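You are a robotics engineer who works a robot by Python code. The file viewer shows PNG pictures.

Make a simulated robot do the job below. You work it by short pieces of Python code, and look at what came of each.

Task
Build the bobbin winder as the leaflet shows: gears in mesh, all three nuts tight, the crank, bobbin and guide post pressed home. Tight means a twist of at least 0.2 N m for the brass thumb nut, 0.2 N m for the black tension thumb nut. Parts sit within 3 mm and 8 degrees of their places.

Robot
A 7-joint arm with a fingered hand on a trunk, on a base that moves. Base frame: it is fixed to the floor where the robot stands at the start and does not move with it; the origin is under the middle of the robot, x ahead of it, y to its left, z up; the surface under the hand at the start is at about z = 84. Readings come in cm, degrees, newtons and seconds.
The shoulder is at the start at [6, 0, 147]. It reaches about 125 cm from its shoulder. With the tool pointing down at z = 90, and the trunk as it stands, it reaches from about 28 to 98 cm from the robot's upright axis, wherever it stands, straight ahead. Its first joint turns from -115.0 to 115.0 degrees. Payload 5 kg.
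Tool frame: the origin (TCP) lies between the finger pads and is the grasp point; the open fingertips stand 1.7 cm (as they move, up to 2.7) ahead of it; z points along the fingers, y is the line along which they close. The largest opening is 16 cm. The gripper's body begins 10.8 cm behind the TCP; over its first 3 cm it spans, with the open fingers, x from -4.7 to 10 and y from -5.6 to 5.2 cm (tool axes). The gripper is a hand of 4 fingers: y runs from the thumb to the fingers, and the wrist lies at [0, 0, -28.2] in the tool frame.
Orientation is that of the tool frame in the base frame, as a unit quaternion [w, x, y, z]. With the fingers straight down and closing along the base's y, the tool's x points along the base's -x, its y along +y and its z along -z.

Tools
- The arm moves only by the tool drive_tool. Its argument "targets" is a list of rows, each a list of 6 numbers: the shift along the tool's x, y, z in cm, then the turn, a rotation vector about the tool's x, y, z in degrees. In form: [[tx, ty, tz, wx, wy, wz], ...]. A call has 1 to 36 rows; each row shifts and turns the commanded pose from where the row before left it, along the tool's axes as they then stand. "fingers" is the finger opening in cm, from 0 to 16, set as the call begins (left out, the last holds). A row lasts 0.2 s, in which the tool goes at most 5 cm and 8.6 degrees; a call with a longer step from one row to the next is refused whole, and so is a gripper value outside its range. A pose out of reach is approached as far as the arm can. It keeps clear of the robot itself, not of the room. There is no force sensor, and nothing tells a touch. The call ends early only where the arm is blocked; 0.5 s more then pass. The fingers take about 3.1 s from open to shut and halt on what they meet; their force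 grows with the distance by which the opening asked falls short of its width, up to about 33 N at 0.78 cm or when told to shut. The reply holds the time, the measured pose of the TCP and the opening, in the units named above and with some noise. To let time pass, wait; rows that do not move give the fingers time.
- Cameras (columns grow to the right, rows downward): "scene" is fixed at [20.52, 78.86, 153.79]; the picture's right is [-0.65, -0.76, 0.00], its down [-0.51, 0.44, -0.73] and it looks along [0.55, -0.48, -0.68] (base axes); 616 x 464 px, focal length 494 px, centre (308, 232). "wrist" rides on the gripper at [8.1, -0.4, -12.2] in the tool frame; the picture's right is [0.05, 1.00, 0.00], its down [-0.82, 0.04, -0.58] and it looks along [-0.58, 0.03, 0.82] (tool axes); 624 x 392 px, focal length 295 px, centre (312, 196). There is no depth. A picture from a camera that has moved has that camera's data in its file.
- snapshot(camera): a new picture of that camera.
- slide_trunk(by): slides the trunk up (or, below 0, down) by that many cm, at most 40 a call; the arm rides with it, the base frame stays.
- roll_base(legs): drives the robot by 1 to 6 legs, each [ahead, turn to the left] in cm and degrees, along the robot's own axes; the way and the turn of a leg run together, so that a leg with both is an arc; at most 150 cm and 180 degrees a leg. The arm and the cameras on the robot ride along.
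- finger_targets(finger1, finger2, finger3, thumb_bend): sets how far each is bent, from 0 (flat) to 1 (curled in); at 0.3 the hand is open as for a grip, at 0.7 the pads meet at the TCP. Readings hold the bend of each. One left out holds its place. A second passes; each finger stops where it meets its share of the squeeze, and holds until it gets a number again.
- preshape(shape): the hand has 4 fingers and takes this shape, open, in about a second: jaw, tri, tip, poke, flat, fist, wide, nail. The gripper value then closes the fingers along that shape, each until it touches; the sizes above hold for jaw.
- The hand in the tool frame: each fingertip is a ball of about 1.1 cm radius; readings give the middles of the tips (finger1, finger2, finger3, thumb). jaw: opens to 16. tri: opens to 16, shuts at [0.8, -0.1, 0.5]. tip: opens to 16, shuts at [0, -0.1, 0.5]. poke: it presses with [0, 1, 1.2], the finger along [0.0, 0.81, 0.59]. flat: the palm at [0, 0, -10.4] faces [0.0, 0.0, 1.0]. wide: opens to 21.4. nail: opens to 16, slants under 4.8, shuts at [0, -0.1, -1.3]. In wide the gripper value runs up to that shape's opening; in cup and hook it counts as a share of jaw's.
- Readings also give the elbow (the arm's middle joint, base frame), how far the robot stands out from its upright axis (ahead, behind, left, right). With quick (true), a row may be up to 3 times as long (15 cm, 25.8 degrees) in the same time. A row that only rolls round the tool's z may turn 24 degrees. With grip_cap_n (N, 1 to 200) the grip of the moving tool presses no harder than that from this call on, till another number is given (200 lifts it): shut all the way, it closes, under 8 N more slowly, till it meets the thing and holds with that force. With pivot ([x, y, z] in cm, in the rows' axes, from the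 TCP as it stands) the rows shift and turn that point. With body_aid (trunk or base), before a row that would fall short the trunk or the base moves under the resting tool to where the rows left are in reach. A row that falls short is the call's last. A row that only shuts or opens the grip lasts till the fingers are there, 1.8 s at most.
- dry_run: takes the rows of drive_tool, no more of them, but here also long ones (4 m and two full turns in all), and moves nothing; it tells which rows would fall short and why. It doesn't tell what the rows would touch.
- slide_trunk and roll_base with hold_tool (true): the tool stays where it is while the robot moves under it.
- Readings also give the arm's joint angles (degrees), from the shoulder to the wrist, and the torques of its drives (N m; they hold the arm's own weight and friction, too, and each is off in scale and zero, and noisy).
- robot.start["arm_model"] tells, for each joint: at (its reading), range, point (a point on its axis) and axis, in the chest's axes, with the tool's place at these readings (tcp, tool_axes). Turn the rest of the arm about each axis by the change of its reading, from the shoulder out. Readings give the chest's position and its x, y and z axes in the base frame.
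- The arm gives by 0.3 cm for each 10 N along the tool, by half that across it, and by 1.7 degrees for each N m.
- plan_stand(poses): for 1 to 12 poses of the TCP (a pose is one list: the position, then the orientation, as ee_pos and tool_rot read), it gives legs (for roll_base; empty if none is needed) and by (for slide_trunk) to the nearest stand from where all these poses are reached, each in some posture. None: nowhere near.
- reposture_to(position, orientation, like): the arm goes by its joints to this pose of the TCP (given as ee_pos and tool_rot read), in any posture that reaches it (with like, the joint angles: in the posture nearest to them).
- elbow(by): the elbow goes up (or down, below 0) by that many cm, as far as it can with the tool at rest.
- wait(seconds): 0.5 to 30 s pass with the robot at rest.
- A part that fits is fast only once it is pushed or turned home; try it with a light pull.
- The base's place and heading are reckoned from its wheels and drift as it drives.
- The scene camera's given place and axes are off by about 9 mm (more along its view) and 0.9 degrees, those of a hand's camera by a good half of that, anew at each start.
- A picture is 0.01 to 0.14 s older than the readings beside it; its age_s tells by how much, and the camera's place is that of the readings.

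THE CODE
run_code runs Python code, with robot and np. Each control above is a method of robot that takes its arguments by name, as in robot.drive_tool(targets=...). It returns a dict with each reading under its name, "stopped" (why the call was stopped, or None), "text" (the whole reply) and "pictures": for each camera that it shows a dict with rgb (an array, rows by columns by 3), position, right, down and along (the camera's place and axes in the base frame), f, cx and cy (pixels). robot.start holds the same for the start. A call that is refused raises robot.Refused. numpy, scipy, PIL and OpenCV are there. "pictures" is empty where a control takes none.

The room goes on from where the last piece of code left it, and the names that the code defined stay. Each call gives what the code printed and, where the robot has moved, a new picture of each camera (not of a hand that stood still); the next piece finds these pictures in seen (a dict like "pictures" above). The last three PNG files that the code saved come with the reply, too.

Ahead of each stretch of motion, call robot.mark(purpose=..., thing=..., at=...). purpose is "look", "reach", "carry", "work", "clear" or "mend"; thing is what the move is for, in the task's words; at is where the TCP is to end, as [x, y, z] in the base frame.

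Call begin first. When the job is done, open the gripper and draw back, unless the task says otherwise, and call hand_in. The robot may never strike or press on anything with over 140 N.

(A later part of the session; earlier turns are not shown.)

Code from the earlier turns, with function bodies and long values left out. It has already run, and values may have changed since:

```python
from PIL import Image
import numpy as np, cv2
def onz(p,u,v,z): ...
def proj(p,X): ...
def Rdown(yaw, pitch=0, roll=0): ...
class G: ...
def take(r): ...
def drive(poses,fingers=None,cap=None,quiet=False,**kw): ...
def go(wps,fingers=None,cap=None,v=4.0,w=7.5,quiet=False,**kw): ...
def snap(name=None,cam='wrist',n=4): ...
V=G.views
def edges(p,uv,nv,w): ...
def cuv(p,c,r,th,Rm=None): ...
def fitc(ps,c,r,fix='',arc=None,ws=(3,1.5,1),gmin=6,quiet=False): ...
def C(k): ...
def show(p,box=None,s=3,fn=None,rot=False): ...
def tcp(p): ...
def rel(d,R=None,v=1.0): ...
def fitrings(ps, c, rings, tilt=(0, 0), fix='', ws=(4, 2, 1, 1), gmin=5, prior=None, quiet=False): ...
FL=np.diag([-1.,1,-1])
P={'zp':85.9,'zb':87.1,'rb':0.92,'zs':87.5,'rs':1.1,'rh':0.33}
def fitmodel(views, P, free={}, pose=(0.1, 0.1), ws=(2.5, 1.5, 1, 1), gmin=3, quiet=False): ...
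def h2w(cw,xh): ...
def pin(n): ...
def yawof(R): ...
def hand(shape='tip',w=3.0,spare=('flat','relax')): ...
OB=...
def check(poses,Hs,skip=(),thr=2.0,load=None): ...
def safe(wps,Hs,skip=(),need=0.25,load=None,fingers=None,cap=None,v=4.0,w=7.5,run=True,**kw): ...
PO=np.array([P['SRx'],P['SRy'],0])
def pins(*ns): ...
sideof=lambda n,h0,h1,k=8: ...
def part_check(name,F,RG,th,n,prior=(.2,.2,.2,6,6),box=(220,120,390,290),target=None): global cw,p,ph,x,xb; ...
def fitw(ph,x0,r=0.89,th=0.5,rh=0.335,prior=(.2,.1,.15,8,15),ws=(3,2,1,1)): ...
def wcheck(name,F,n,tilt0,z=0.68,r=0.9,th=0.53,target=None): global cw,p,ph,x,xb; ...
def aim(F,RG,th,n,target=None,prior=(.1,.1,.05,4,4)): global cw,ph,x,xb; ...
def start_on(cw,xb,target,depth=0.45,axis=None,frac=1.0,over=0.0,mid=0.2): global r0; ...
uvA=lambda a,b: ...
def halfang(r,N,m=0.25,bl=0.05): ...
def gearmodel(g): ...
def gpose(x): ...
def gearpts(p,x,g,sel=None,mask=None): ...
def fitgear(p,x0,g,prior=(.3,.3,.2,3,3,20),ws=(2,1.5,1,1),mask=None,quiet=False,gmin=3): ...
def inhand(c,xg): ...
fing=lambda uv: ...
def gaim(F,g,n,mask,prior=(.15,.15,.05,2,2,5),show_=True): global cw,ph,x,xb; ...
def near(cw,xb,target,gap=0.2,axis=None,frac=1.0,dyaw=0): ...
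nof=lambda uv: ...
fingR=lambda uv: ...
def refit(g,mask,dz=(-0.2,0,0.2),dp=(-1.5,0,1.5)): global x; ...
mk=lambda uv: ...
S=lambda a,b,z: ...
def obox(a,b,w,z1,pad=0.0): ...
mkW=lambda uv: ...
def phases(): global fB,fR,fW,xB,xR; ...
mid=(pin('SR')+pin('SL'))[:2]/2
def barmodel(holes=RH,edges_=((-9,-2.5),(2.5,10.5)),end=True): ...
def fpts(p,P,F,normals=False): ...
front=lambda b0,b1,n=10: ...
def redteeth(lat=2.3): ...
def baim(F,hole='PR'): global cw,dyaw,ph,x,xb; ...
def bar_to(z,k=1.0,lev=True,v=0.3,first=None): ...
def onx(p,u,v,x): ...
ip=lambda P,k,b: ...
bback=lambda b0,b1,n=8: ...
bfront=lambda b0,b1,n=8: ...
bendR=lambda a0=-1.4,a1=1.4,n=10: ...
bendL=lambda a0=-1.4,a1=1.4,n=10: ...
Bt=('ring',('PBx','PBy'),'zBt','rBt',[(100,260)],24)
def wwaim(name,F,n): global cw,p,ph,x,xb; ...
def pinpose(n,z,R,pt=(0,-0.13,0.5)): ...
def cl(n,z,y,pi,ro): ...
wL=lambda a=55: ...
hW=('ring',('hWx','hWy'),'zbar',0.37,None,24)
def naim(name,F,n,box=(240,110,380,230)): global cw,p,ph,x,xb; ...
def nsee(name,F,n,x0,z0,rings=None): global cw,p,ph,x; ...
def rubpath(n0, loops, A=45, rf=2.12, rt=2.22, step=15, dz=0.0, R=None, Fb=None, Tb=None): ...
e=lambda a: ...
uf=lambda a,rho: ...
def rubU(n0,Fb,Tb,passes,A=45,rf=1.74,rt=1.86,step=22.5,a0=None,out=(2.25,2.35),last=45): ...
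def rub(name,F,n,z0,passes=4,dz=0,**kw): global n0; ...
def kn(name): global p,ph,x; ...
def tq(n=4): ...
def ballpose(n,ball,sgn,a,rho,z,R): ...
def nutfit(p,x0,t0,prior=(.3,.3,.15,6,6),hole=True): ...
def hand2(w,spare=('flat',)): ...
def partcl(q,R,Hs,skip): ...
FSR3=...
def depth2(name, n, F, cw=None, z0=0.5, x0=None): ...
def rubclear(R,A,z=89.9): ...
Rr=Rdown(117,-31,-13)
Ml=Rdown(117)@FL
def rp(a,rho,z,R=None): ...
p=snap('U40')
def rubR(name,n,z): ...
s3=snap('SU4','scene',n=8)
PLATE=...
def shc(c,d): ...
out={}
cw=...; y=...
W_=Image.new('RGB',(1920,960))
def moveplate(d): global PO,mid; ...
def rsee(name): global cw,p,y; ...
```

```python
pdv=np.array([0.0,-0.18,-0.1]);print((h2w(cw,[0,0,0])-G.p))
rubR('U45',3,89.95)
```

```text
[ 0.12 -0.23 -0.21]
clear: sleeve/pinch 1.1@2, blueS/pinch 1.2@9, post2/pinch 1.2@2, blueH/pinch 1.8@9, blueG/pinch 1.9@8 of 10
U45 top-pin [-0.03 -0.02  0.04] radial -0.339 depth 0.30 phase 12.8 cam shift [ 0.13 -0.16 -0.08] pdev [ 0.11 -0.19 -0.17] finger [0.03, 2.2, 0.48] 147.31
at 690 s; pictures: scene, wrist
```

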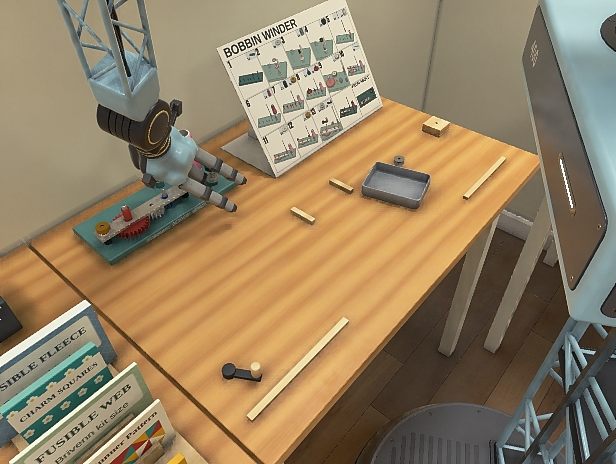

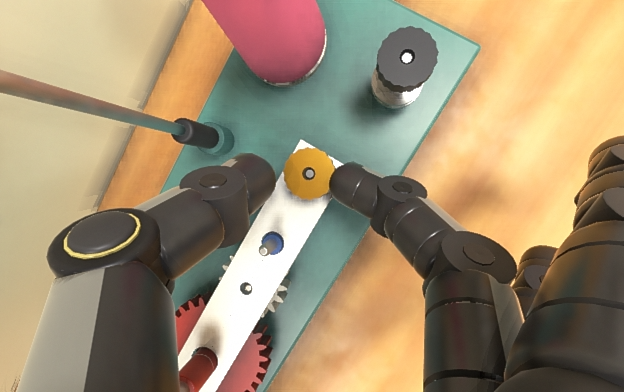

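```python
W_=Image.new('RGB',(1920,1280));ks=('U40','U41','U42','U43','U44','U45')
for i,k in enumerate(ks):
    if k not in out:_,(out[k],)=fitmodel([(C(V[k]),FSR3+[hW,Bt])],P,pose=(0.3,0.3),ws=(8,6,4,2.5,1.5,1,1),quiet=True);out[k]=shc(out[k],(-0.03,-0.22))
    c_=out[k];ax_=pin('SR')-[0.03,0.22,0];u=proj(c_,ax_+[0,0,0.3]).round().astype(int)
    W_.paste(show(V[k],(u[0]-10,u[1]-10,u[0]+10,u[1]+10),32),(640*(i%3),640*(i//3)))
    g=V[k]['rgb'].astype(float);Y,X=np.mgrid[u[1]-10:u[1]+11,u[0]-10:u[0]+11];B=g[Y,X,2];Rr_=g[Y,X,0]
    wt=np.clip((B-60)/60,0,1);tipc=np.array([(wt*X).sum(),(wt*Y).sum()])/wt.sum()+0.5
    wh=np.clip((120-(Rr_-B))/90,0,1)*(np.hypot(X-u[0],Y-u[1])<9);wh=np.clip((wh-0.15)/0.7,0,1);hc=np.array([(wh*X).sum(),(wh*Y).sum()])/wh.sum()+0.5
    per=(proj(c_,ax_)-proj(c_,ax_+[0,0,0.3]))/0.3
    print(k,'tip-hole px',(tipc-hc).round(2),'px per cm depth',per.round(2),'depth %.2f'%((tipc-hc)@per/(per@per)),'tip vs model',(tipc-proj(c_,ax_)).round(2))
W_.save('a.png')
```

```text
U40 tip-hole px [ 1.75 -0.04] px per cm depth [3.52 0.4 ] depth 0.49 tip vs model [0.55 0.27]
U41 tip-hole px [1.52 0.01] px per cm depth [3.54 0.54] depth 0.42 tip vs model [0.47 0.27]
U42 tip-hole px [ 1.61 -0.19] px per cm depth [4.03 0.06] depth 0.40 tip vs model [ 0.74 -0.21]
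U43 tip-hole px [ 1.59 -0.45] px per cm depth [ 4.04 -0.45] depth 0.40 tip vs model [ 1.01 -0.5 ]
U44 tip-hole px [ 1.15 -0.19] px per cm depth [3.5  0.45] depth 0.32 tip vs model [ 0.87 -0.53]
U45 tip-hole px [ 1.11 -0.16] px per cm depth [3.3  0.37] depth 0.33 tip vs model [1.75 0.03]
at 690 s; pictures: a.png
```

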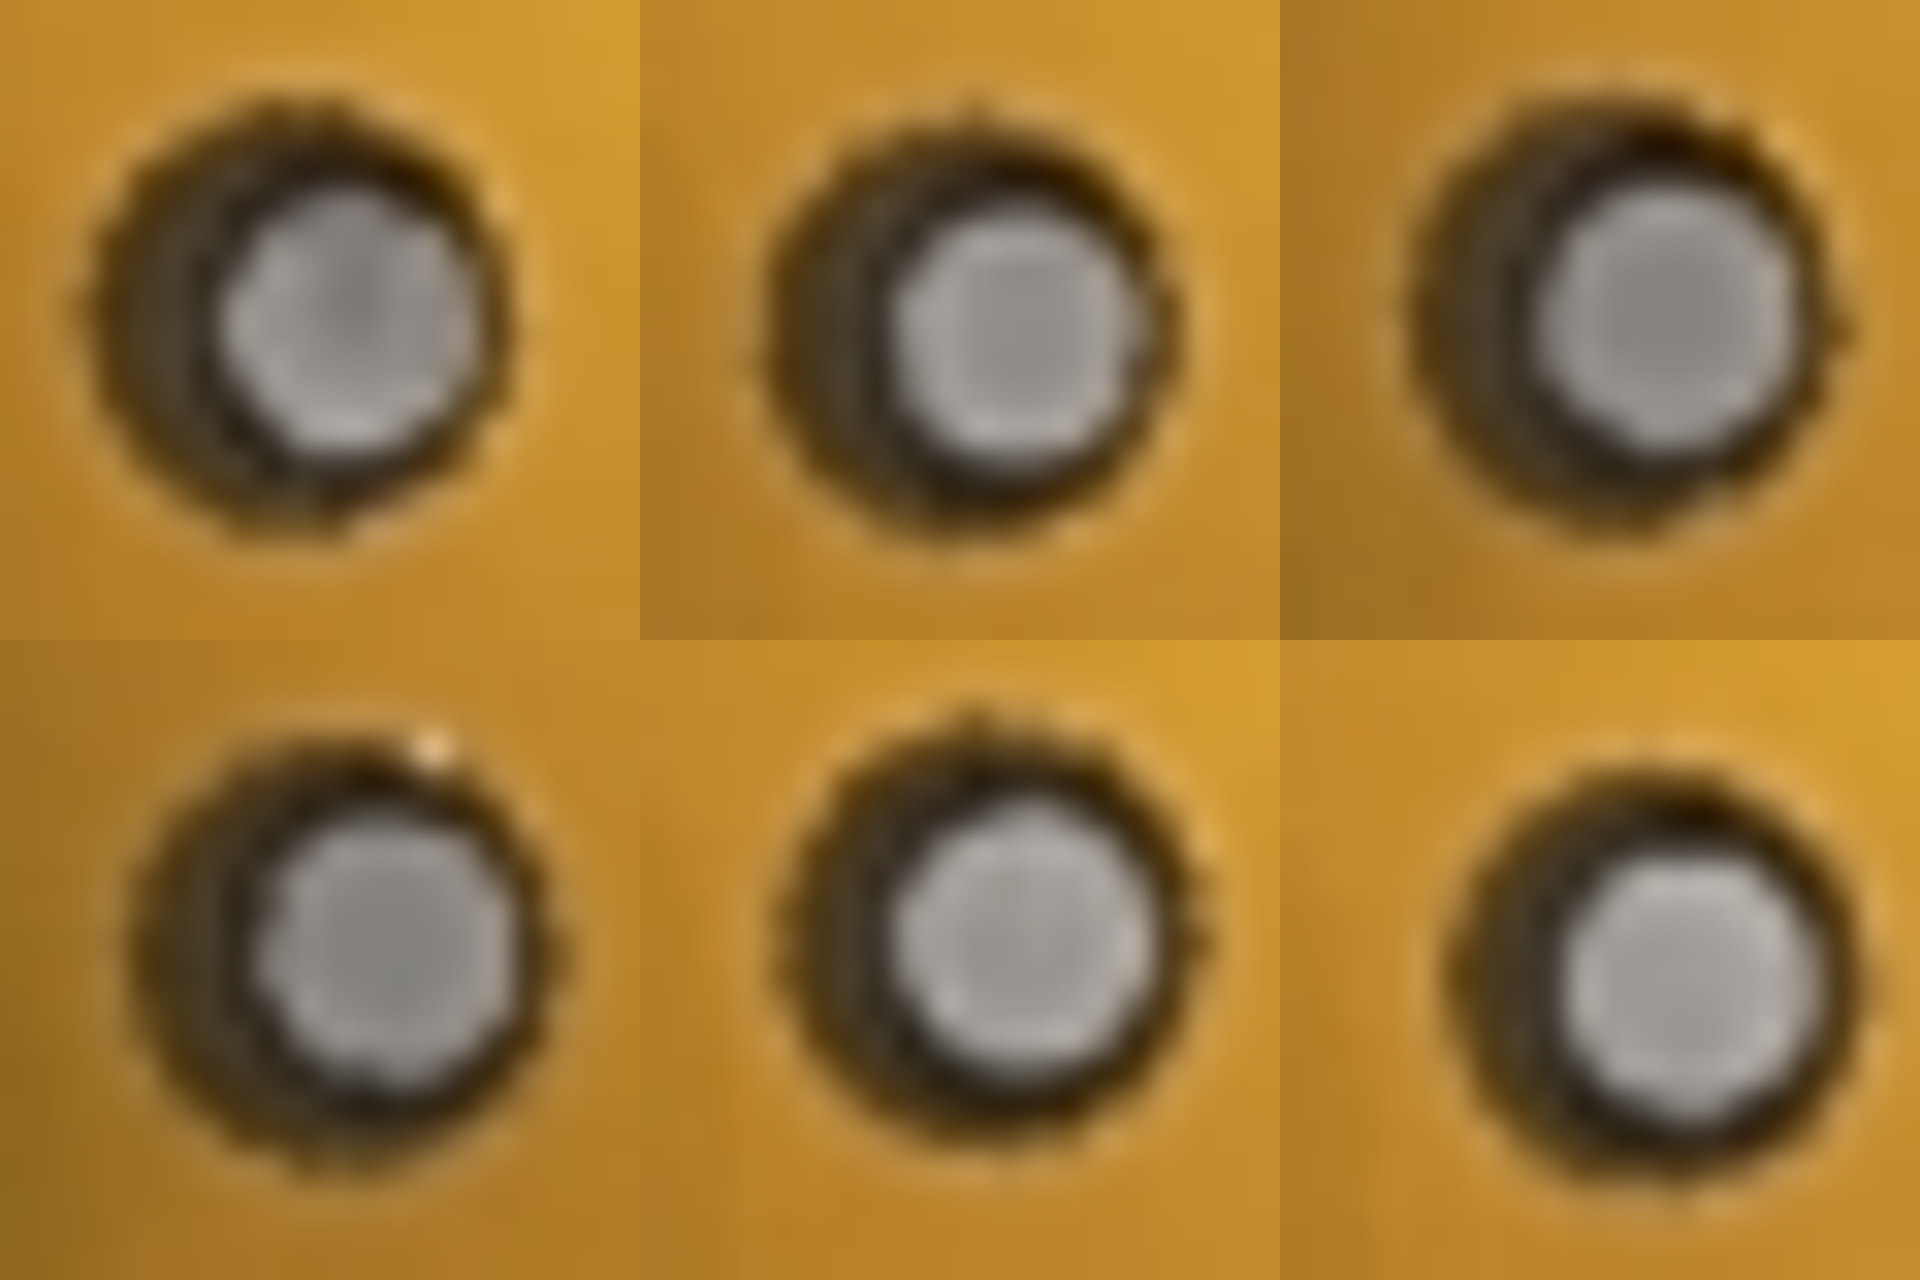

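```python
def cdepth(k,c_):
    ax_=pin('SR');u=proj(c_,ax_+[0,0,0.25]).round().astype(int);g=V[k]['rgb'].astype(float);Y,X=np.mgrid[u[1]-11:u[1]+12,u[0]-11:u[0]+12];B=g[Y,X,2];Rr_=g[Y,X,0]
    inn=np.hypot(X-u[0],Y-u[1])<9.5;wt=np.clip((B-60)/60,0,1)*inn;tipc=np.array([(wt*X).sum(),(wt*Y).sum()])/wt.sum()
    wh=np.clip((120-(Rr_-B))/90,0,1)*inn;wh=np.clip((wh-0.15)/0.7,0,1);hc=np.array([(wh*X).sum(),(wh*Y).sum()])/wh.sum()
    per=(proj(c_,ax_)-proj(c_,ax_+[0,0,0.3]))/0.3;return (tipc-hc)@per/(per@per)
print(cdepth('U45',cw))
pdv=np.array([0.05,-0.18,-0.12])
LOOP3=[(-20,3.1,.35),(-42,2.85,.2),(-52,2.3,0),(-42,1.75,0),(-22,1.64,0),(-1,1.64,0),(20,1.64,0),(41,1.64,0),(60,1.75,0),(68,2.3,0.05),(56,2.9,.25),(30,3.1,.35),(4,3.1,.35)]
def rubR(name,n,z):
    ps=[(rp(a,r_,z+dz),Rr) for a,r_,dz in LOOP3]*n;m_=check(ps[:13],hand('tip',3.0,('flat',)),skip=('SR',('wwR','pinch'),('bar','pinch'),('spR','pinch')));assert m_>0.4
    drive(ps,quiet=True);rsee(name);d=cdepth(name,cw);print('centroid depth %.2f'%d);return d
rubR('U46',2,89.95)
```

```text
0.32626485427392093
clear: blueS/pinch 0.7@11, post2/pinch 1.1@2, sleeve/pinch 1.2@3, blueH/pinch 1.7@11, blueG/pinch 1.9@9, tension/pinch 1.9@1 of 13
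U46 top-pin [-0.07 -0.05  0.25] radial 0.169 depth 0.21 phase 4.9 cam shift [-0.01 -0.11 -0.15] pdev [ 0.02 -0.21 -0.22] finger [-0.03, 2.53, 0.52] 147.09
centroid depth 0.29
at 696 s; pictures: scene, wrist
```

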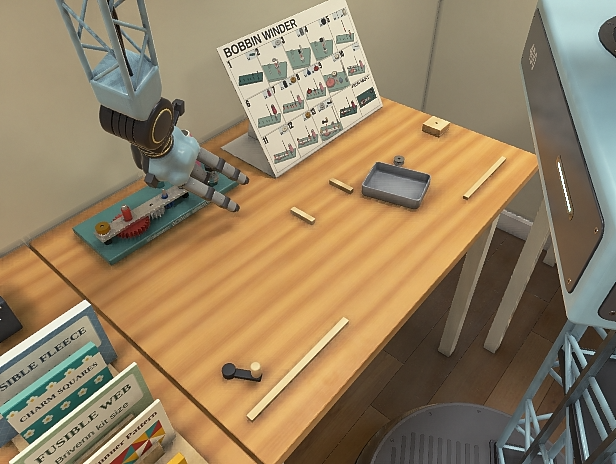

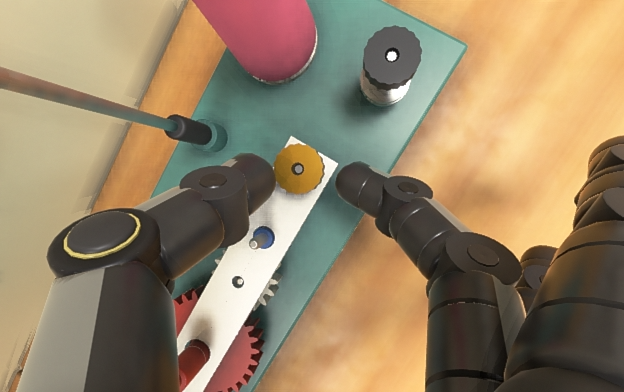

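```python
d1=rubR('U47',2,89.92)
if d1>0.18:d2=rubR('U48',2,89.9)
show(p,(260,130,360,220),10,'a.png')
```

```text
clear: blueS/pinch 0.7@11, post2/pinch 1.1@2, sleeve/pinch 1.2@3, blueH/pinch 1.7@11, blueG/pinch 1.9@9, tension/pinch 1.9@1 of 13
U47 top-pin [-0.05 -0.03  0.08] radial 0.108 depth 0.18 phase 7.5 cam shift [-0.02 -0.13  0.01] pdev [ 0.17 -0.15 -0.41] finger [-0.03, 2.53, 0.52] 146.7
centroid depth 0.25
clear: blueS/pinch 0.6@11, post2/pinch 1.1@2, sleeve/pinch 1.2@3, blueH/pinch 1.7@11, blueG/pinch 1.8@9, tension/pinch 1.9@1 of 13
U48 top-pin [-0.01 -0.03  0.04] radial -0.141 depth 0.15 phase 7.0 cam shift [-0.09 -0.18 -0.06] pdev [ 0.25 -0.28 -0.38] finger [-0.03, 2.53, 0.52] 146.7
centroid depth 0.21
at 707 s; pictures: scene, wrist, a.png
```

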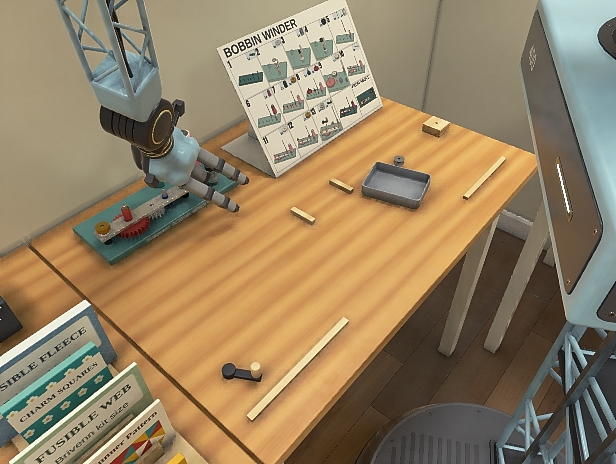

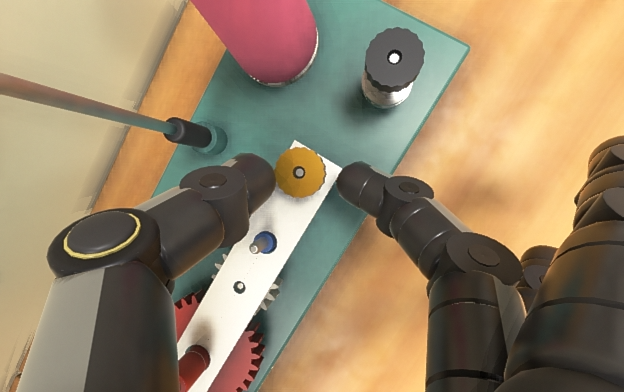

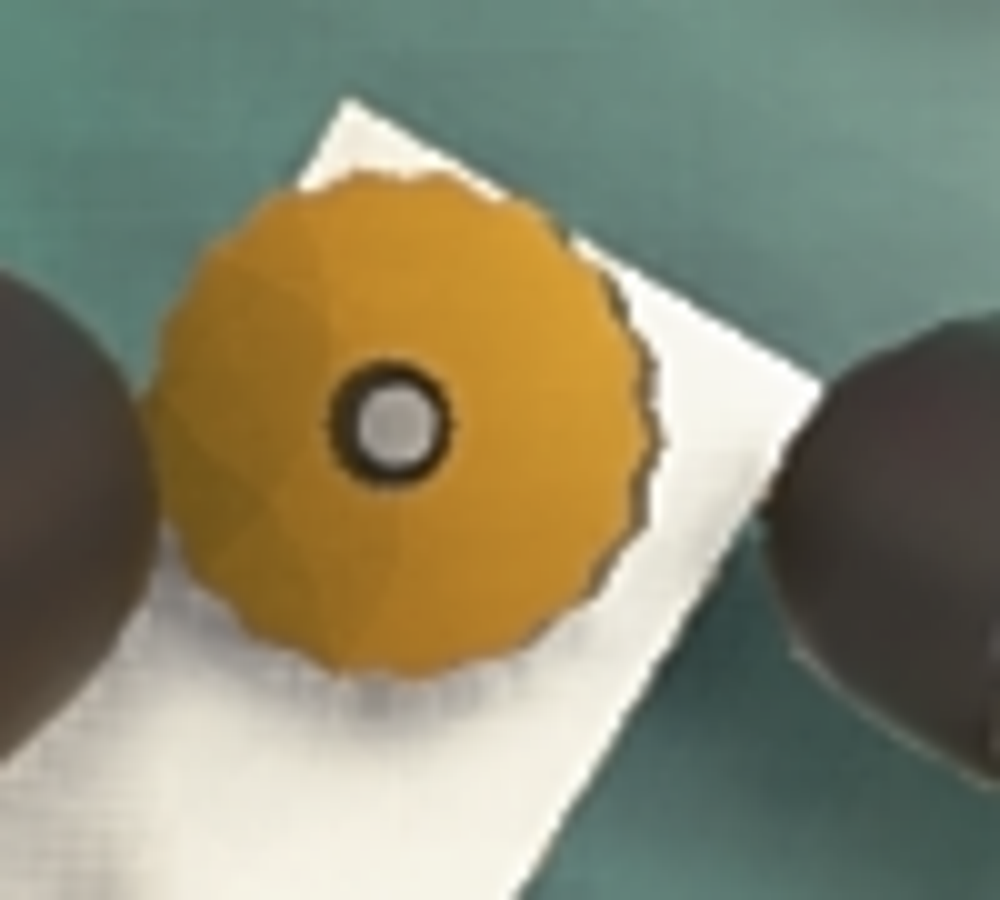

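```python
LOOP3=[(a,r_-0.07 if r_<1.8 else r_,dz) for a,r_,dz in LOOP3];pdv=np.array([0.05,-0.2,-0.2])
d1=rubR('U49',2,89.9)
d2=rubR('U50',2,89.9)
show(p,(260,130,360,220),10,'a.png')
```

```text
clear: blueS/pinch 0.7@11, sleeve/pinch 1.1@3, post2/pinch 1.2@2, blueH/pinch 1.7@11, blueG/pinch 1.9@9, tension/pinch 1.9@1 of 13
U49 top-pin [-0.01 -0.02  0.01] radial -0.148 depth 0.14 phase 6.1 cam shift [-0.06 -0.25 -0.14] pdev [ 0.27 -0.3  -0.35] finger [-0.03, 2.53, 0.52] 146.79
centroid depth 0.20
clear: blueS/pinch 0.7@11, sleeve/pinch 1.1@3, post2/pinch 1.2@2, blueH/pinch 1.7@11, blueG/pinch 1.9@9, tension/pinch 1.9@1 of 13
U50 top-pin [-0.02 -0.03  0.06] radial -0.000 depth 0.13 phase 17.7 cam shift [-0.06 -0.21 -0.09] pdev [ 0.33 -0.19 -0.4 ] finger [-0.07, 2.61, 0.62] 146.79
centroid depth 0.21
at 719 s; pictures: scene, wrist, a.png
```

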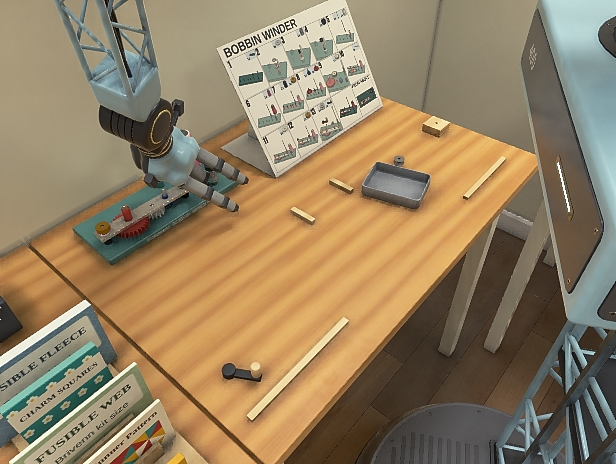

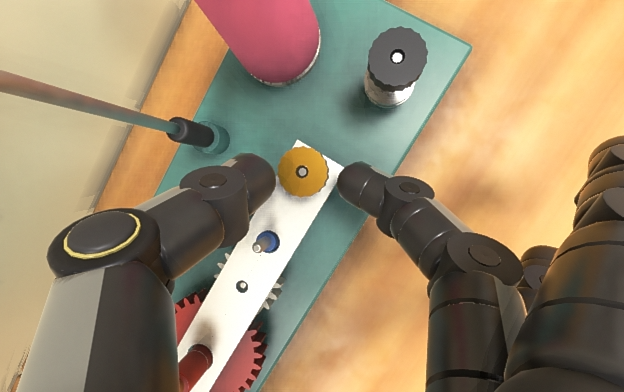

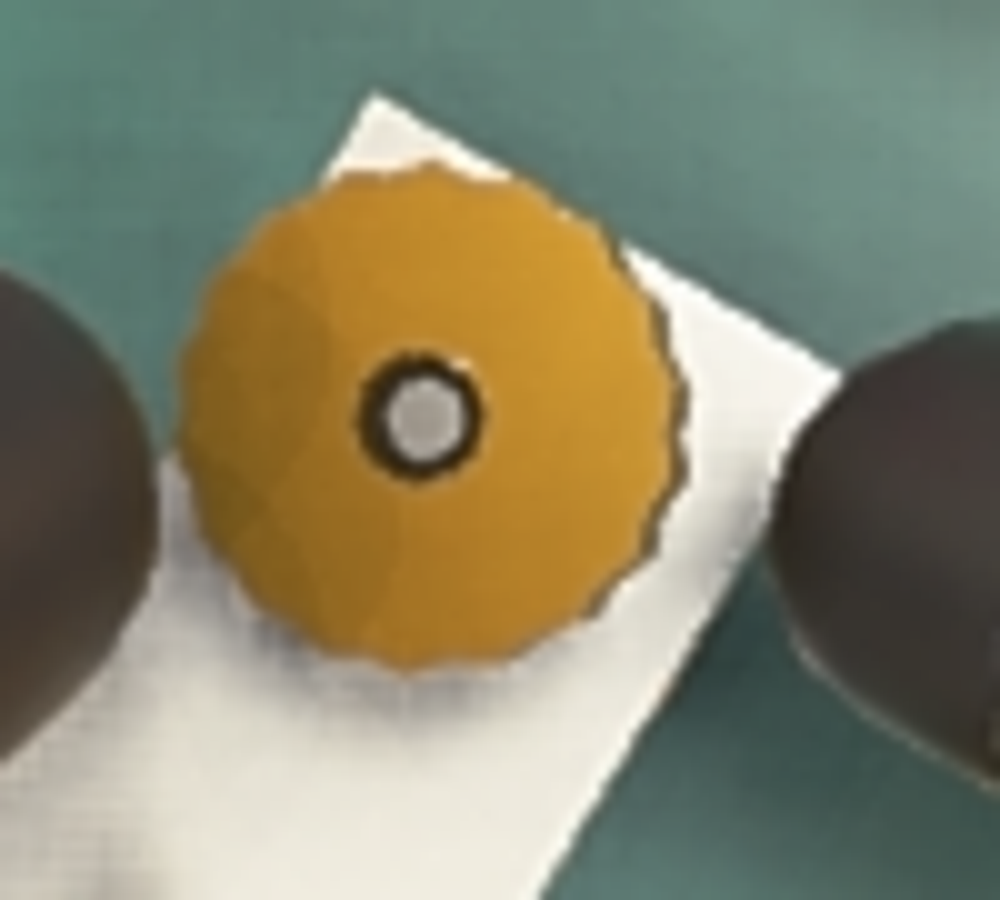

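```python
moveplate((0.0,0.06))
print(' | '.join('%d %.1f %s'%((yy,)+cl('SR',89.95,yy,-28,-2)) for yy in range(102,153,4)))
def npose(yaw,pdv=np.array([0,-0.16,-0.05]),z=89.97,pi=-28,ro=-2):
    R=Rdown(yaw,pi,ro);return np.r_[pin('SR')[:2],z]-R@np.array([0,-0.16,0.5])-pdv,R
pn,Rn=npose(145)
robot.mark(purpose='work',thing='brass thumb nut',at=pn.round(1).tolist())
safe([(pn,Rn,0.2)],hand('tip',3.3,('flat',)),skip=('SR',('wwR','pinch'),('bar','pinch')),need=0.3,w=7,fingers=3.3)
def rk(name):
    global p,cw,y
    p=snap(name);_,(cw,)=fitmodel([(C(p),FSR3)],P,pose=(0.3,0.3),ws=(6,4,2.5,1.5,1,1),quiet=True)
    a=fitc(cw,np.r_[pin('SR')[:2],90.2],0.33,fix='z',ws=(3,1.5,1),quiet=True);yw=np.radians(yawof(G.R))
    th=yw+np.radians(np.r_[-50:50.0,130:230.0]);uv,n=cuv(cw,a[:3],1.31,th);ed,g=edges(cw,uv,n,1.5);er=np.sum((ed-uv)*n,1)
    A_=np.c_[np.ones(len(th)),np.cos(th),np.sin(th),np.cos(18*th),np.sin(18*th)];co=np.linalg.lstsq(A_,er,rcond=None)[0]
    off=(Rdown(yawof(G.R))@FL).T@(np.r_[a[:2],90.2]-h2w(cw,FL@np.array([0,-0.16,0.5])));r=G.last
    print(name,'t',r['clock'],'yaw %.0f'%yawof(G.R),'nut top from pinch',off.round(2),'phase %.1f (%.2f)'%(np.degrees(np.arctan2(co[4],co[3]))/18%20,np.hypot(*co[3:])),'pdev',(h2w(cw,[0,0,0])-G.p).round(2),'shift',(cw['position']-C(p)['position']).round(2),'tq7',r['joint torques'][6],'tips',r['fingertips'][1],r['fingertips'][3]);return off
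off=rk('U51');show(p,(240,130,370,240),8,'a.png');print(G.last['joint angles'])
```

```text
102 0.2 post2/pinch | 106 0.6 post2/pinch | 110 1.1 post2/pinch | 114 1.5 post2/pinch | 118 1.7 sleeve/pinch | 122 1.9 sleeve/pinch | 126 1.8 blueS/pinch | 130 1.6 blueS/pinch | 134 1.3 blueS/pinch | 138 1.1 blueS/pinch | 142 0.9 blueS/pinch | 146 0.7 blueS/pinch | 150 0.4 blueS/pinch
clear: blueS/pinch 0.7@8, blueH/pinch 1.4@8, spR/pinch 1.6@8, blueG/pinch 1.6@8, tension/pinch 2.0@8 of 9
t 720.8 tcp [101.7   42.71  90.22] dev [ 0.    0.09 -0.23] rot [-0.05  0.34 -0.08] ee-dev [ 0.2   0.18 -0.29] grip 3.26 
U51 t 720.8 yaw 145 nut top from pinch [0.14 0.17 0.46] phase 3.2 (0.38) pdev [ 0.21 -0.08 -0.28] shift [ 0.19 -0.13 -0.04] tq7 0.12 tips [0.0, 2.71, 0.62] [-0.02, -2.88, 0.39]
[3.0, 73.8, -17.5, 93.6, -96.0, 7.4, -110.8]
at 721 s; pictures: scene, wrist, a.png
```

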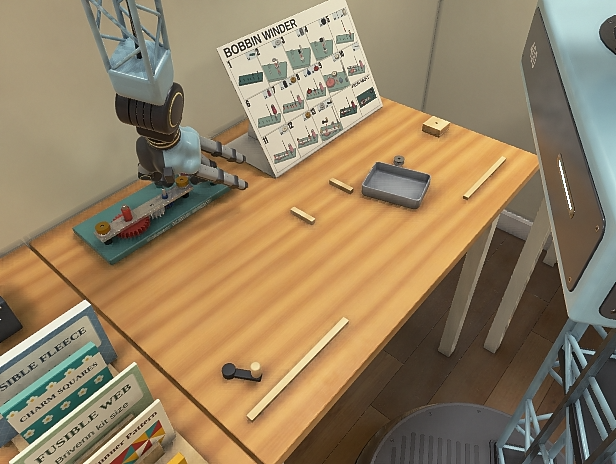

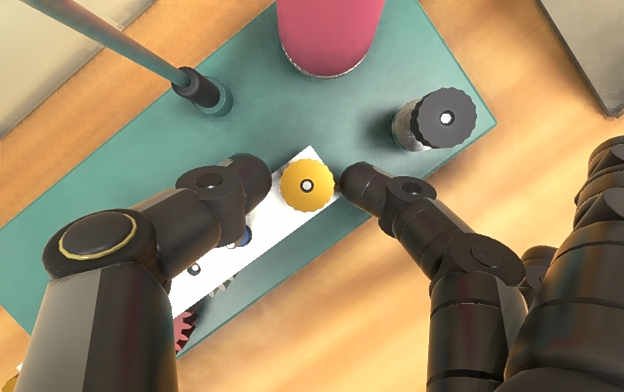

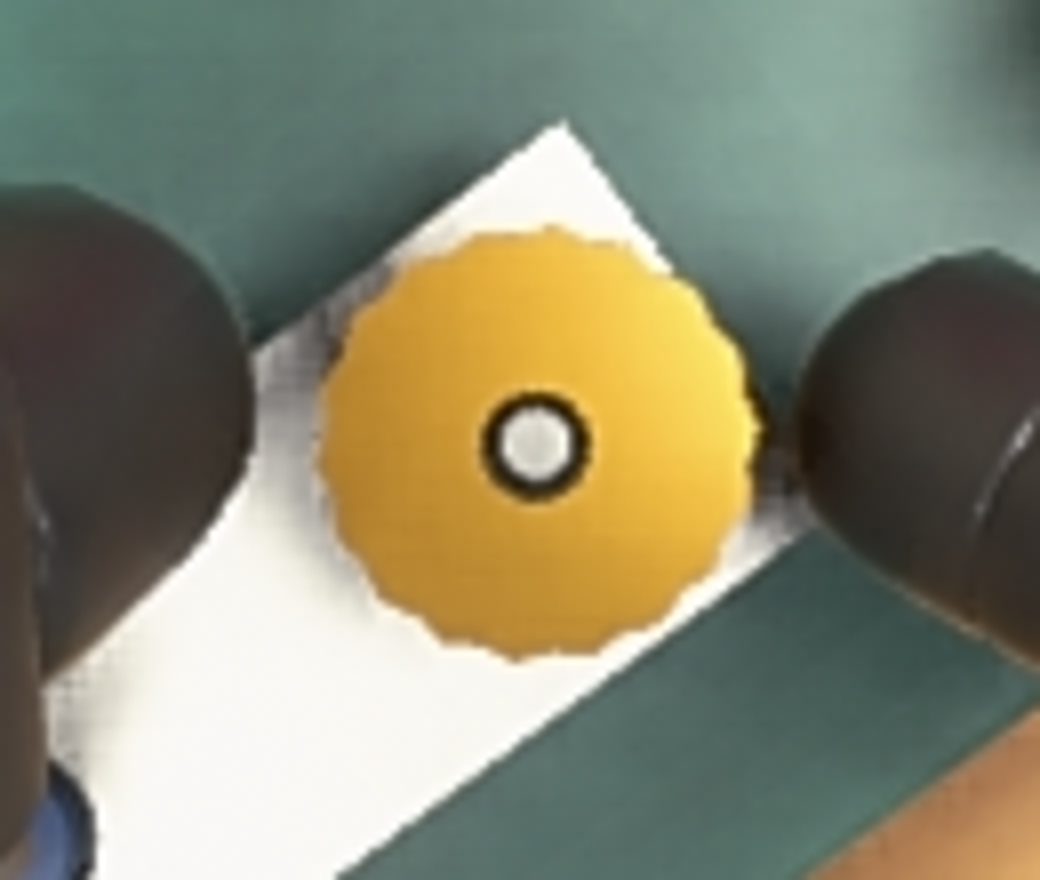

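```python
def rstroke(name,y1=109,cap=22,pd1=np.array([0.05,-0.16,-0.15])):
    d=Rdown(yawof(G.R))@FL@np.r_[off[:2]*0.8,0]+[0,0,(off[2]-0.28)*0.7]
    if np.linalg.norm(d)>0.12:go([rel(d,v=np.linalg.norm(d)/1.9)],quiet=True)
    drive([(G.p.copy(),G.R.copy())],fingers=0,cap=cap,quiet=True);o=rk(name+'a')
    y0=yawof(G.R);pd0=np.r_[pin('SR')[:2],89.92]-G.R@np.array([0,-0.16,0.5])-G.p;n=int(np.ceil((y0-y1)/7.3))
    ps=[npose(y0+(y1-y0)*f,pd0+(pd1-pd0)*f*0.7,z=89.92) for f in np.arange(1,n+1)/n]
    drive(ps,quiet=True);return rk(name+'b')
o=rstroke('U52');show(p,(240,130,370,240),8,'a.png')
```

```text
U52a t 722.7 yaw 145 nut top from pinch [0.03 0.02 0.29] phase 3.2 (0.39) pdev [ 0.2  -0.1  -0.24] shift [ 0.06 -0.02  0.01] tq7 0.18 tips [-0.01, 1.89, 0.66] [0.0, -2.37, 0.39]
U52b t 724.9 yaw 109 nut top from pinch [-0.16  0.11  0.3 ] phase 1.3 (0.36) pdev [ 0.13  0.06 -0.19] shift [-0.05 -0.02  0.01] tq7 0.24 tips [-0.01, 1.89, 0.66] [-0.03, -2.24, 0.23]
at 725 s; pictures: scene, wrist, a.png
```

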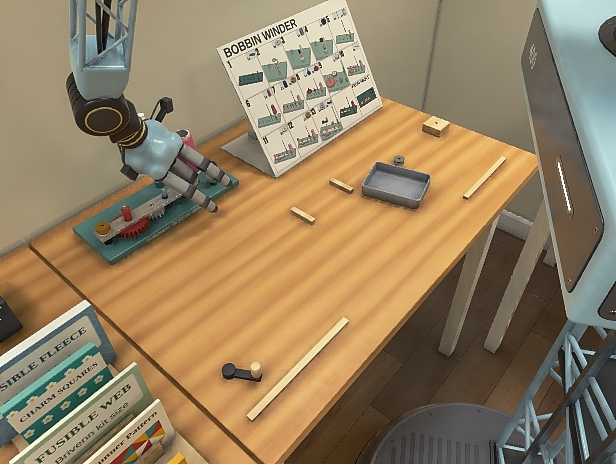

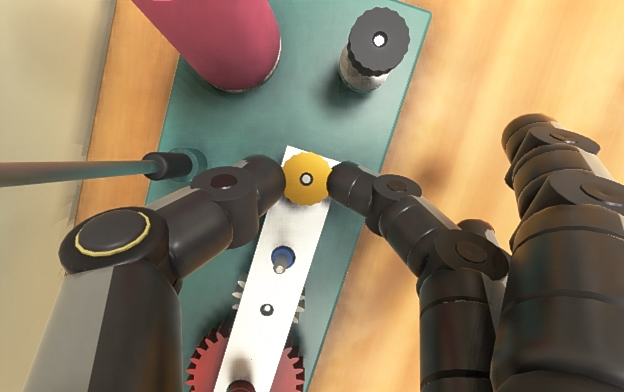

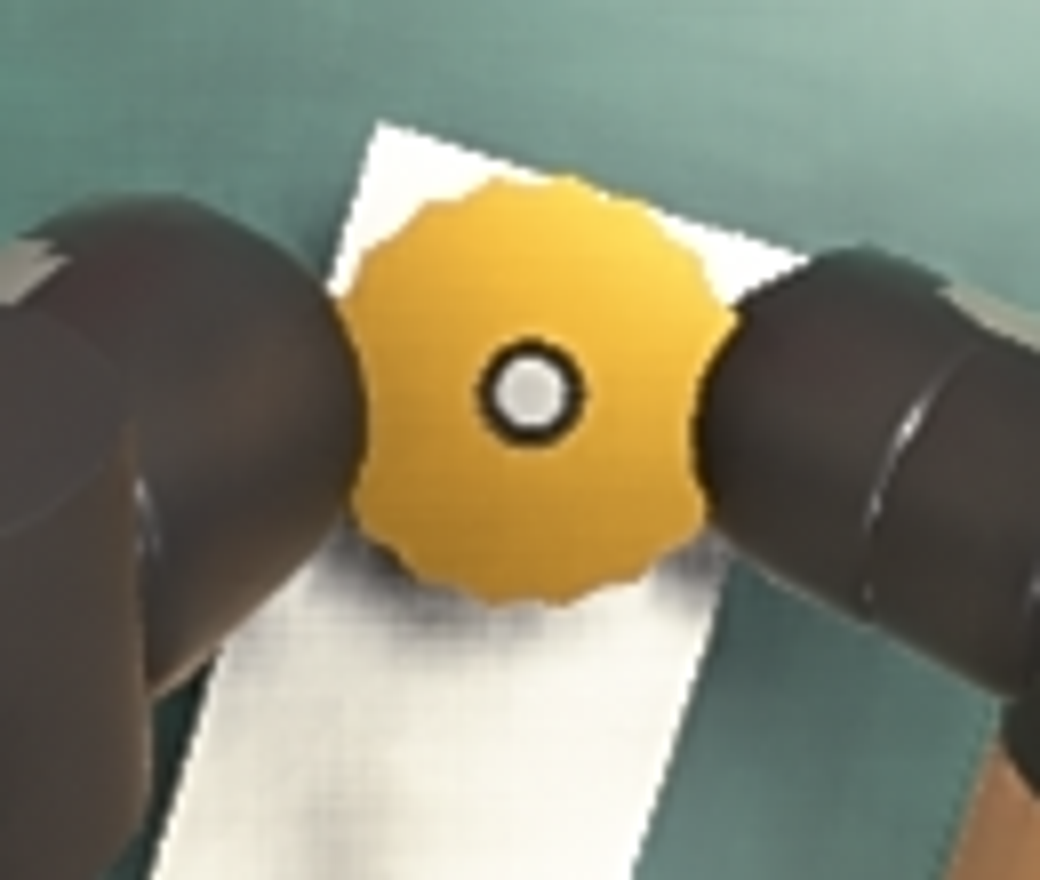

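```python
def rback(name,yaw=146):
    global off
    drive([(G.p.copy(),G.R.copy())],fingers=3.1,quiet=True)
    pn,Rn=npose(yaw,np.array([0.17,-0.08,-0.22]),z=89.92);n=5;y0=yawof(G.R)
    ps=[npose(y0+(yaw-y0)*f,np.array([0.15,-0.04,-0.2]),z=89.92) for f in np.arange(1,n)/n]+[(pn,Rn)]
    drive(ps,quiet=True);off=rk(name)
for i in (53,54,55):
    rback('U%do'%i);o=rstroke('U%d'%i,y1=108,pd1=np.array([0.13,0.08,-0.19]))
    if G.last['joint torques'][6]>0.5:break
```

```text
U53o t 729.0 yaw 146 nut top from pinch [0.11 0.1  0.24] phase 1.9 (0.47) pdev [ 0.32 -0.05 -0.18] shift [ 0.11 -0.08 -0.06] tq7 -0.08 tips [0.02, 2.62, 0.6] [-0.03, -2.77, 0.36]
U53a t 731.7 yaw 146 nut top from pinch [ 0.03 -0.02  0.3 ] phase 2.3 (0.38) pdev [ 0.29 -0.08 -0.22] shift [ 0.21 -0.06 -0.07] tq7 0.07 tips [0.01, 1.44, 0.48] [0.01, -2.01, 0.27]
U53b t 733.6 yaw 108 nut top from pinch [0.07 0.05 0.2 ] phase 14.6 (0.41) pdev [ 0.23  0.   -0.12] shift [-0.01  0.   -0.02] tq7 0.31 tips [0.01, 1.61, 0.63] [0.01, -2.01, 0.27]
U54o t 737.4 yaw 146 nut top from pinch [0.19 0.02 0.13] phase 14.1 (0.52) pdev [ 0.34 -0.16 -0.07] shift [ 0.09 -0.1  -0.03] tq7 0.12 tips [0.01, 2.57, 0.61] [0.0, -2.89, 0.38]
U54a t 739.9 yaw 146 nut top from pinch [-0.06  0.11  0.26] phase 14.0 (0.52) pdev [ 0.32 -0.01 -0.09] shift [ 0.17 -0.    0.  ] tq7 0.11 tips [0.02, 2.05, 0.48] [0.01, -2.25, 0.4]
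U54b t 741.8 yaw 108 nut top from pinch [-0.12  0.08  0.23] phase 19.0 (0.42) pdev [ 0.19  0.16 -0.12] shift [-0.02 -0.07 -0.01] tq7 0.28 tips [0.05, 1.98, 0.61] [0.01, -2.25, 0.4]
U55o t 746.1 yaw 146 nut top from pinch [0.08 0.12 0.17] phase 0.6 (0.53) pdev [ 0.29 -0.01 -0.11] shift [ 0.11 -0.02  0.03] tq7 0.13 tips [0.05, 2.56, 0.56] [0.0, -2.73, 0.36]
U55a t 748.4 yaw 146 nut top from pinch [ 0.15 -0.08  0.34] phase 0.7 (0.45) pdev [ 0.36 -0.17 -0.2 ] shift [ 0.19 -0.12 -0.04] tq7 0.08 tips [0.0, 1.86, 0.62] [0.01, -2.39, 0.43]
U55b t 750.4 yaw 108 nut top from pinch [0.13 0.   0.3 ] phase 13.9 (0.42) pdev [ 0.19 -0.06 -0.2 ] shift [ 0.06 -0.03 -0.11] tq7 0.36 tips [0.02, 1.46, 0.54] [0.0, -2.08, 0.32]
at 750 s; pictures: scene, wrist
```

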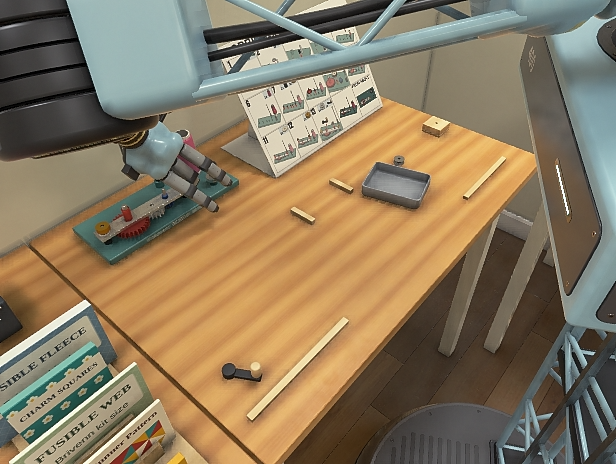

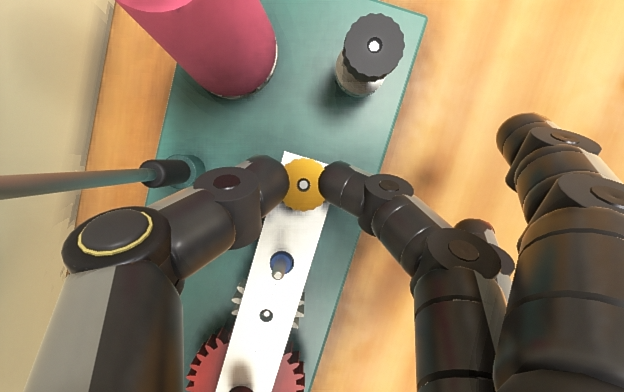

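```python
t=[G.last['joint torques'][6]]+[take(robot.wait(seconds=0.5))['joint torques'][6] for i in range(3)];print(t,(np.mean(t)-0.09)/np.cos(np.radians(28)))
print(G.last['elbow'],G.last['joint angles'],G.last['grip_width'],G.last['fingertips'])
for l in G.log[-22:]:print(l['clock'],l['grip_width'],l['fingertips'][1],l['fingertips'][3],l['joint torques'][4:])
W_=Image.new('RGB',(1920,900))
for i,k in enumerate(('U52a','U53a','U54a','U55a','U52b','U53b','U54b','U55b')):W_.paste(show(V[k],(265,145,345,220),6),(480*(i%4),450*(i//4)))
W_.save('a.png')
```

```text
[0.36, 0.32, 0.27, 0.36] 0.26898538703864683
[58.9, 68.47, 138.01] [-22.4, 97.6, -61.3, 80.6, -114.9, -42.5, -26.2] 1.73 [[3.0, 9.49, 0.33], [0.02, 1.46, 0.54], [-3.02, 9.53, 0.46], [0.0, -2.08, 0.32]]
720.8 3.26 [0.0, 2.71, 0.62] [-0.02, -2.88, 0.39] [-0.24, 0.64, 0.12]
721.6 3.26 [0.0, 2.71, 0.62] [-0.02, -2.88, 0.39] [-0.21, 0.76, -0.03]
722.7 2.17 [-0.01, 1.89, 0.66] [0.0, -2.37, 0.39] [-0.26, 0.74, 0.18]
724.9 2.07 [-0.01, 1.89, 0.66] [-0.03, -2.24, 0.23] [-0.97, 0.98, 0.24]
727.1 3.12 [0.02, 2.62, 0.6] [-0.03, -2.77, 0.36] [-0.58, 0.44, 0.05]
729.0 3.13 [0.02, 2.62, 0.6] [-0.03, -2.77, 0.36] [-0.18, 0.8, -0.08]
729.6 3.13 [0.02, 2.62, 0.6] [-0.03, -2.77, 0.36] [-0.29, 0.6, 0.05]
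731.7 1.83 [0.01, 1.44, 0.48] [0.01, -2.01, 0.27] [0.0, 1.12, 0.07]
733.6 1.7 [0.01, 1.61, 0.63] [0.01, -2.01, 0.27] [-1.47, -0.22, 0.31]
735.7 3.29 [0.01, 2.57, 0.61] [0.0, -2.89, 0.38] [-0.82, 0.18, -0.03]
737.4 3.29 [0.01, 2.57, 0.61] [0.0, -2.89, 0.38] [-0.17, 0.37, 0.12]
738.0 3.29 [0.01, 2.57, 0.61] [0.0, -2.89, 0.38] [-0.17, 0.65, 0.07]
739.9 2.2 [0.02, 2.05, 0.48] [0.01, -2.25, 0.4] [-0.2, 0.45, 0.11]
741.8 2.17 [0.05, 1.98, 0.61] [0.01, -2.25, 0.4] [-2.0, -0.48, 0.28]
744.1 2.92 [-0.02, 2.44, 0.67] [0.07, -2.69, 0.49] [-0.88, 0.1, -0.05]
746.1 3.23 [0.05, 2.56, 0.56] [0.0, -2.73, 0.36] [-0.27, 0.7, 0.13]
746.9 3.23 [0.05, 2.56, 0.56] [0.0, -2.73, 0.36] [-0.21, 0.72, 0.15]
748.4 2.1 [0.0, 1.86, 0.62] [0.01, -2.39, 0.43] [-0.25, 0.32, 0.08]
750.4 1.73 [0.02, 1.46, 0.54] [0.0, -2.08, 0.32] [-1.35, 0.71, 0.36]
750.9 1.73 [0.02, 1.46, 0.54] [0.0, -2.08, 0.32] [-1.09, 1.0, 0.32]
751.4 1.73 [0.02, 1.46, 0.54] [0.0, -2.08, 0.32] [-1.11, 1.07, 0.27]
752.0 1.73 [0.02, 1.46, 0.54] [0.0, -2.08, 0.32] [-1.11, 1.14, 0.36]
at 752 s; pictures: scene, wrist, a.png
```

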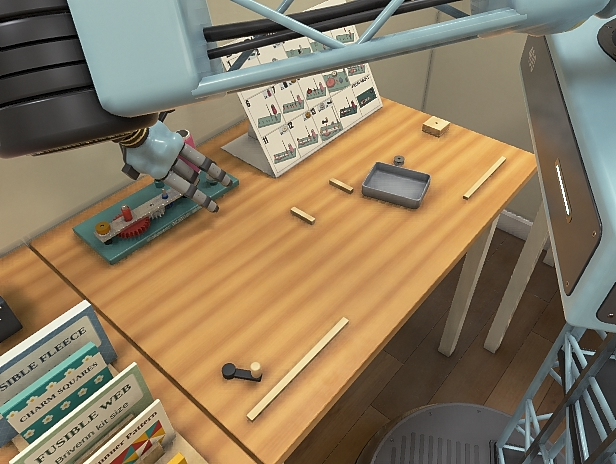

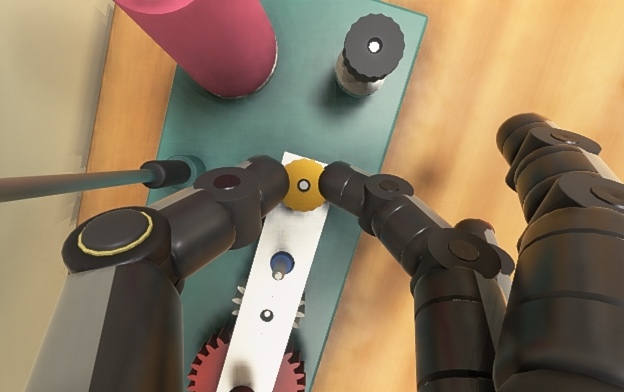

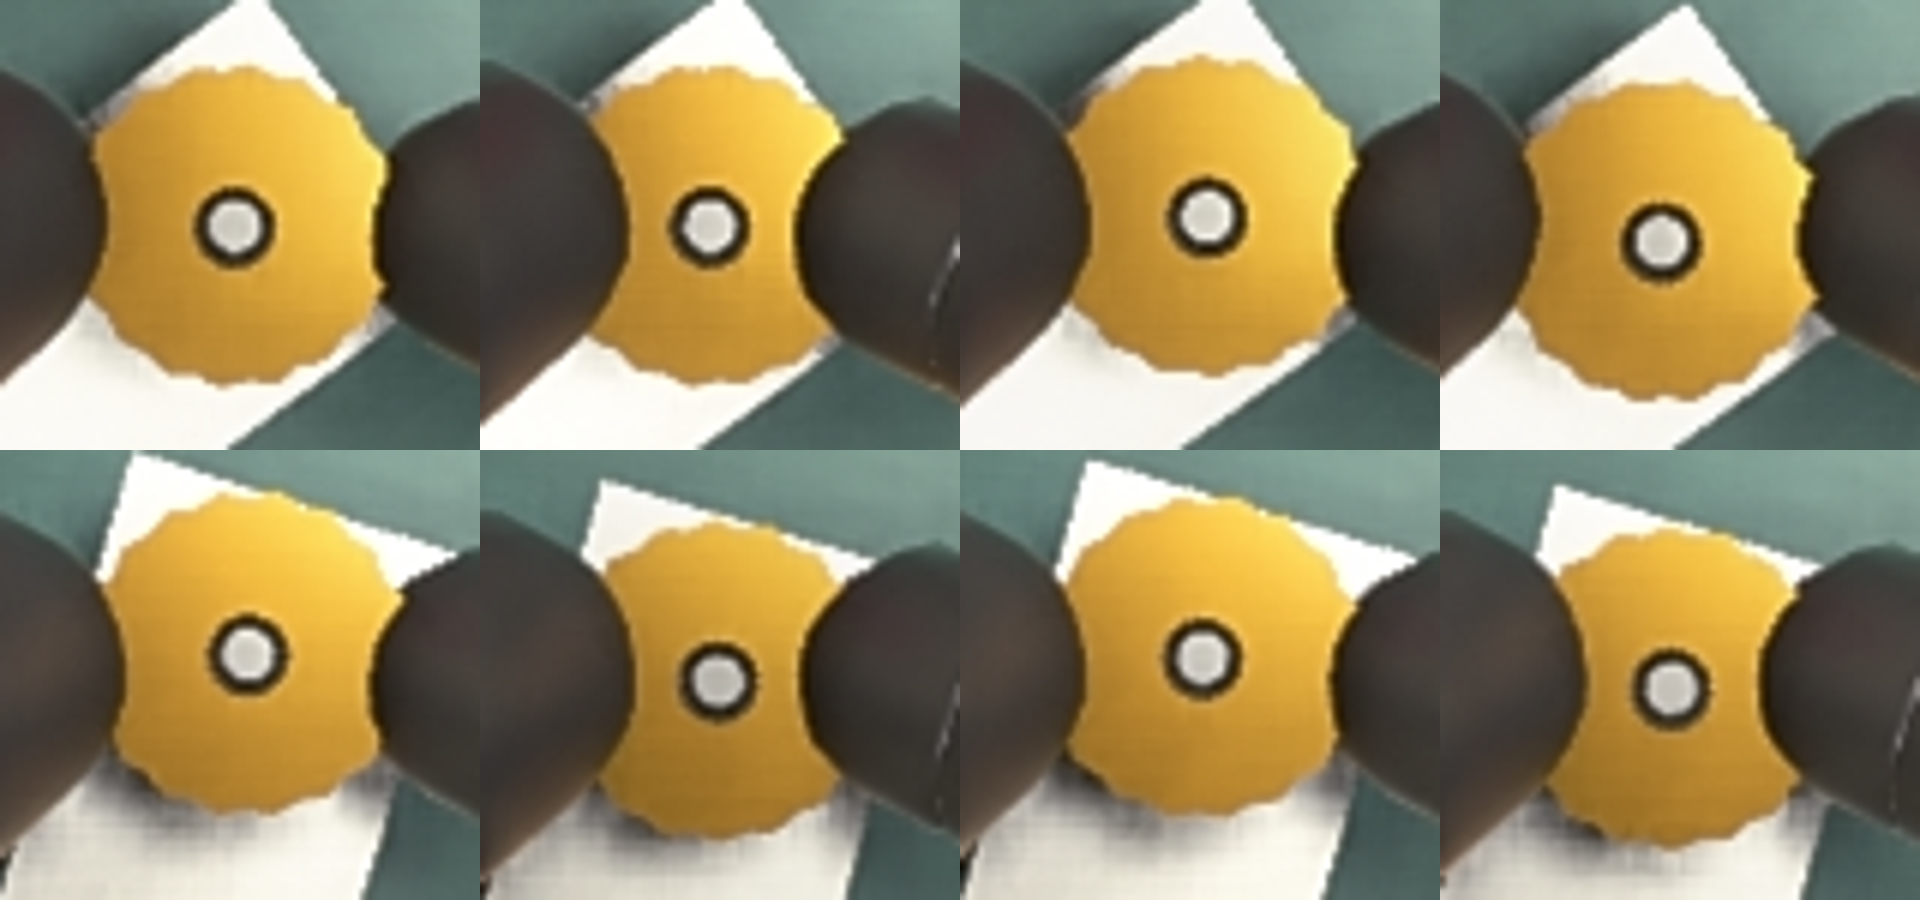

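```python
import inspect
p=snap('s0');show(p,s=2.5,fn='a.png')
q=snap('s0s',cam='scene');show(q,s=2.5,fn='b.png')
print(G.p,G.mp,yawof(G.R));print({k:v for k,v in G.last.items() if k not in('pictures','text')})
print(list(OB.keys()))
```

```text
[101.58  42.59  90.53] [101.69  42.72  90.33] 108.0
{'stopped': None, 'clock': 752.0, 'ee_pos': [101.69, 42.72, 90.33], 'tool_rot': [0.131, 0.788, -0.565, 0.206], 'grip_width': 1.73, 'shape': 'tip', 'bend': [0.27, 0.68, 0.27, 0.65], 'fingertips': [[3.0, 9.49, 0.33], [0.02, 1.46, 0.54], [-3.02, 9.53, 0.46], [0.0, -2.08, 0.32]], 'joint angles': [-22.4, 97.6, -61.3, 80.6, -114.9, -42.5, -26.2], 'joint torques': [0.35, -46.34, -21.59, 0.91, -1.11, 1.14, 0.36], 'elbow': [58.9, 68.47, 138.01], 'trunk travel left (down, up)': [-82.2, 16.8], 'robot x, y, heading': [24.69, 25.31, 35.5], 'stands out': [83.0, 31.0, 35.0, 35.0], 'chest position': [24.43, 25.31, 146.71], 'chest axes': [[0.8149, 0.5796, -0.0002], [-0.5796, 0.8149, -0.0002], [0.0001, 0.0003, 1.0]]}
['table', 'wall', 'plate', 'tension', 'SP', 'SK', 'tray', 'books', 'bob', 'SR', 'PB', 'PW', 'PR', 'SL', 'leaflet', 'post2', 'eyelet', 'sleeve', 'cone', 'spR', 'rail', 'spL', 'knob', 'hub', 'carm', 'bwR', 'bwW', 'bwB', 'blueG', 'blueS', 'redG', 'redS', 'blk1', 'blk2', 'blueH', 'whiteG', 'bar', 'wwR', 'wwL', 'nutL']
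at 752 s; pictures: a.png, b.png
```

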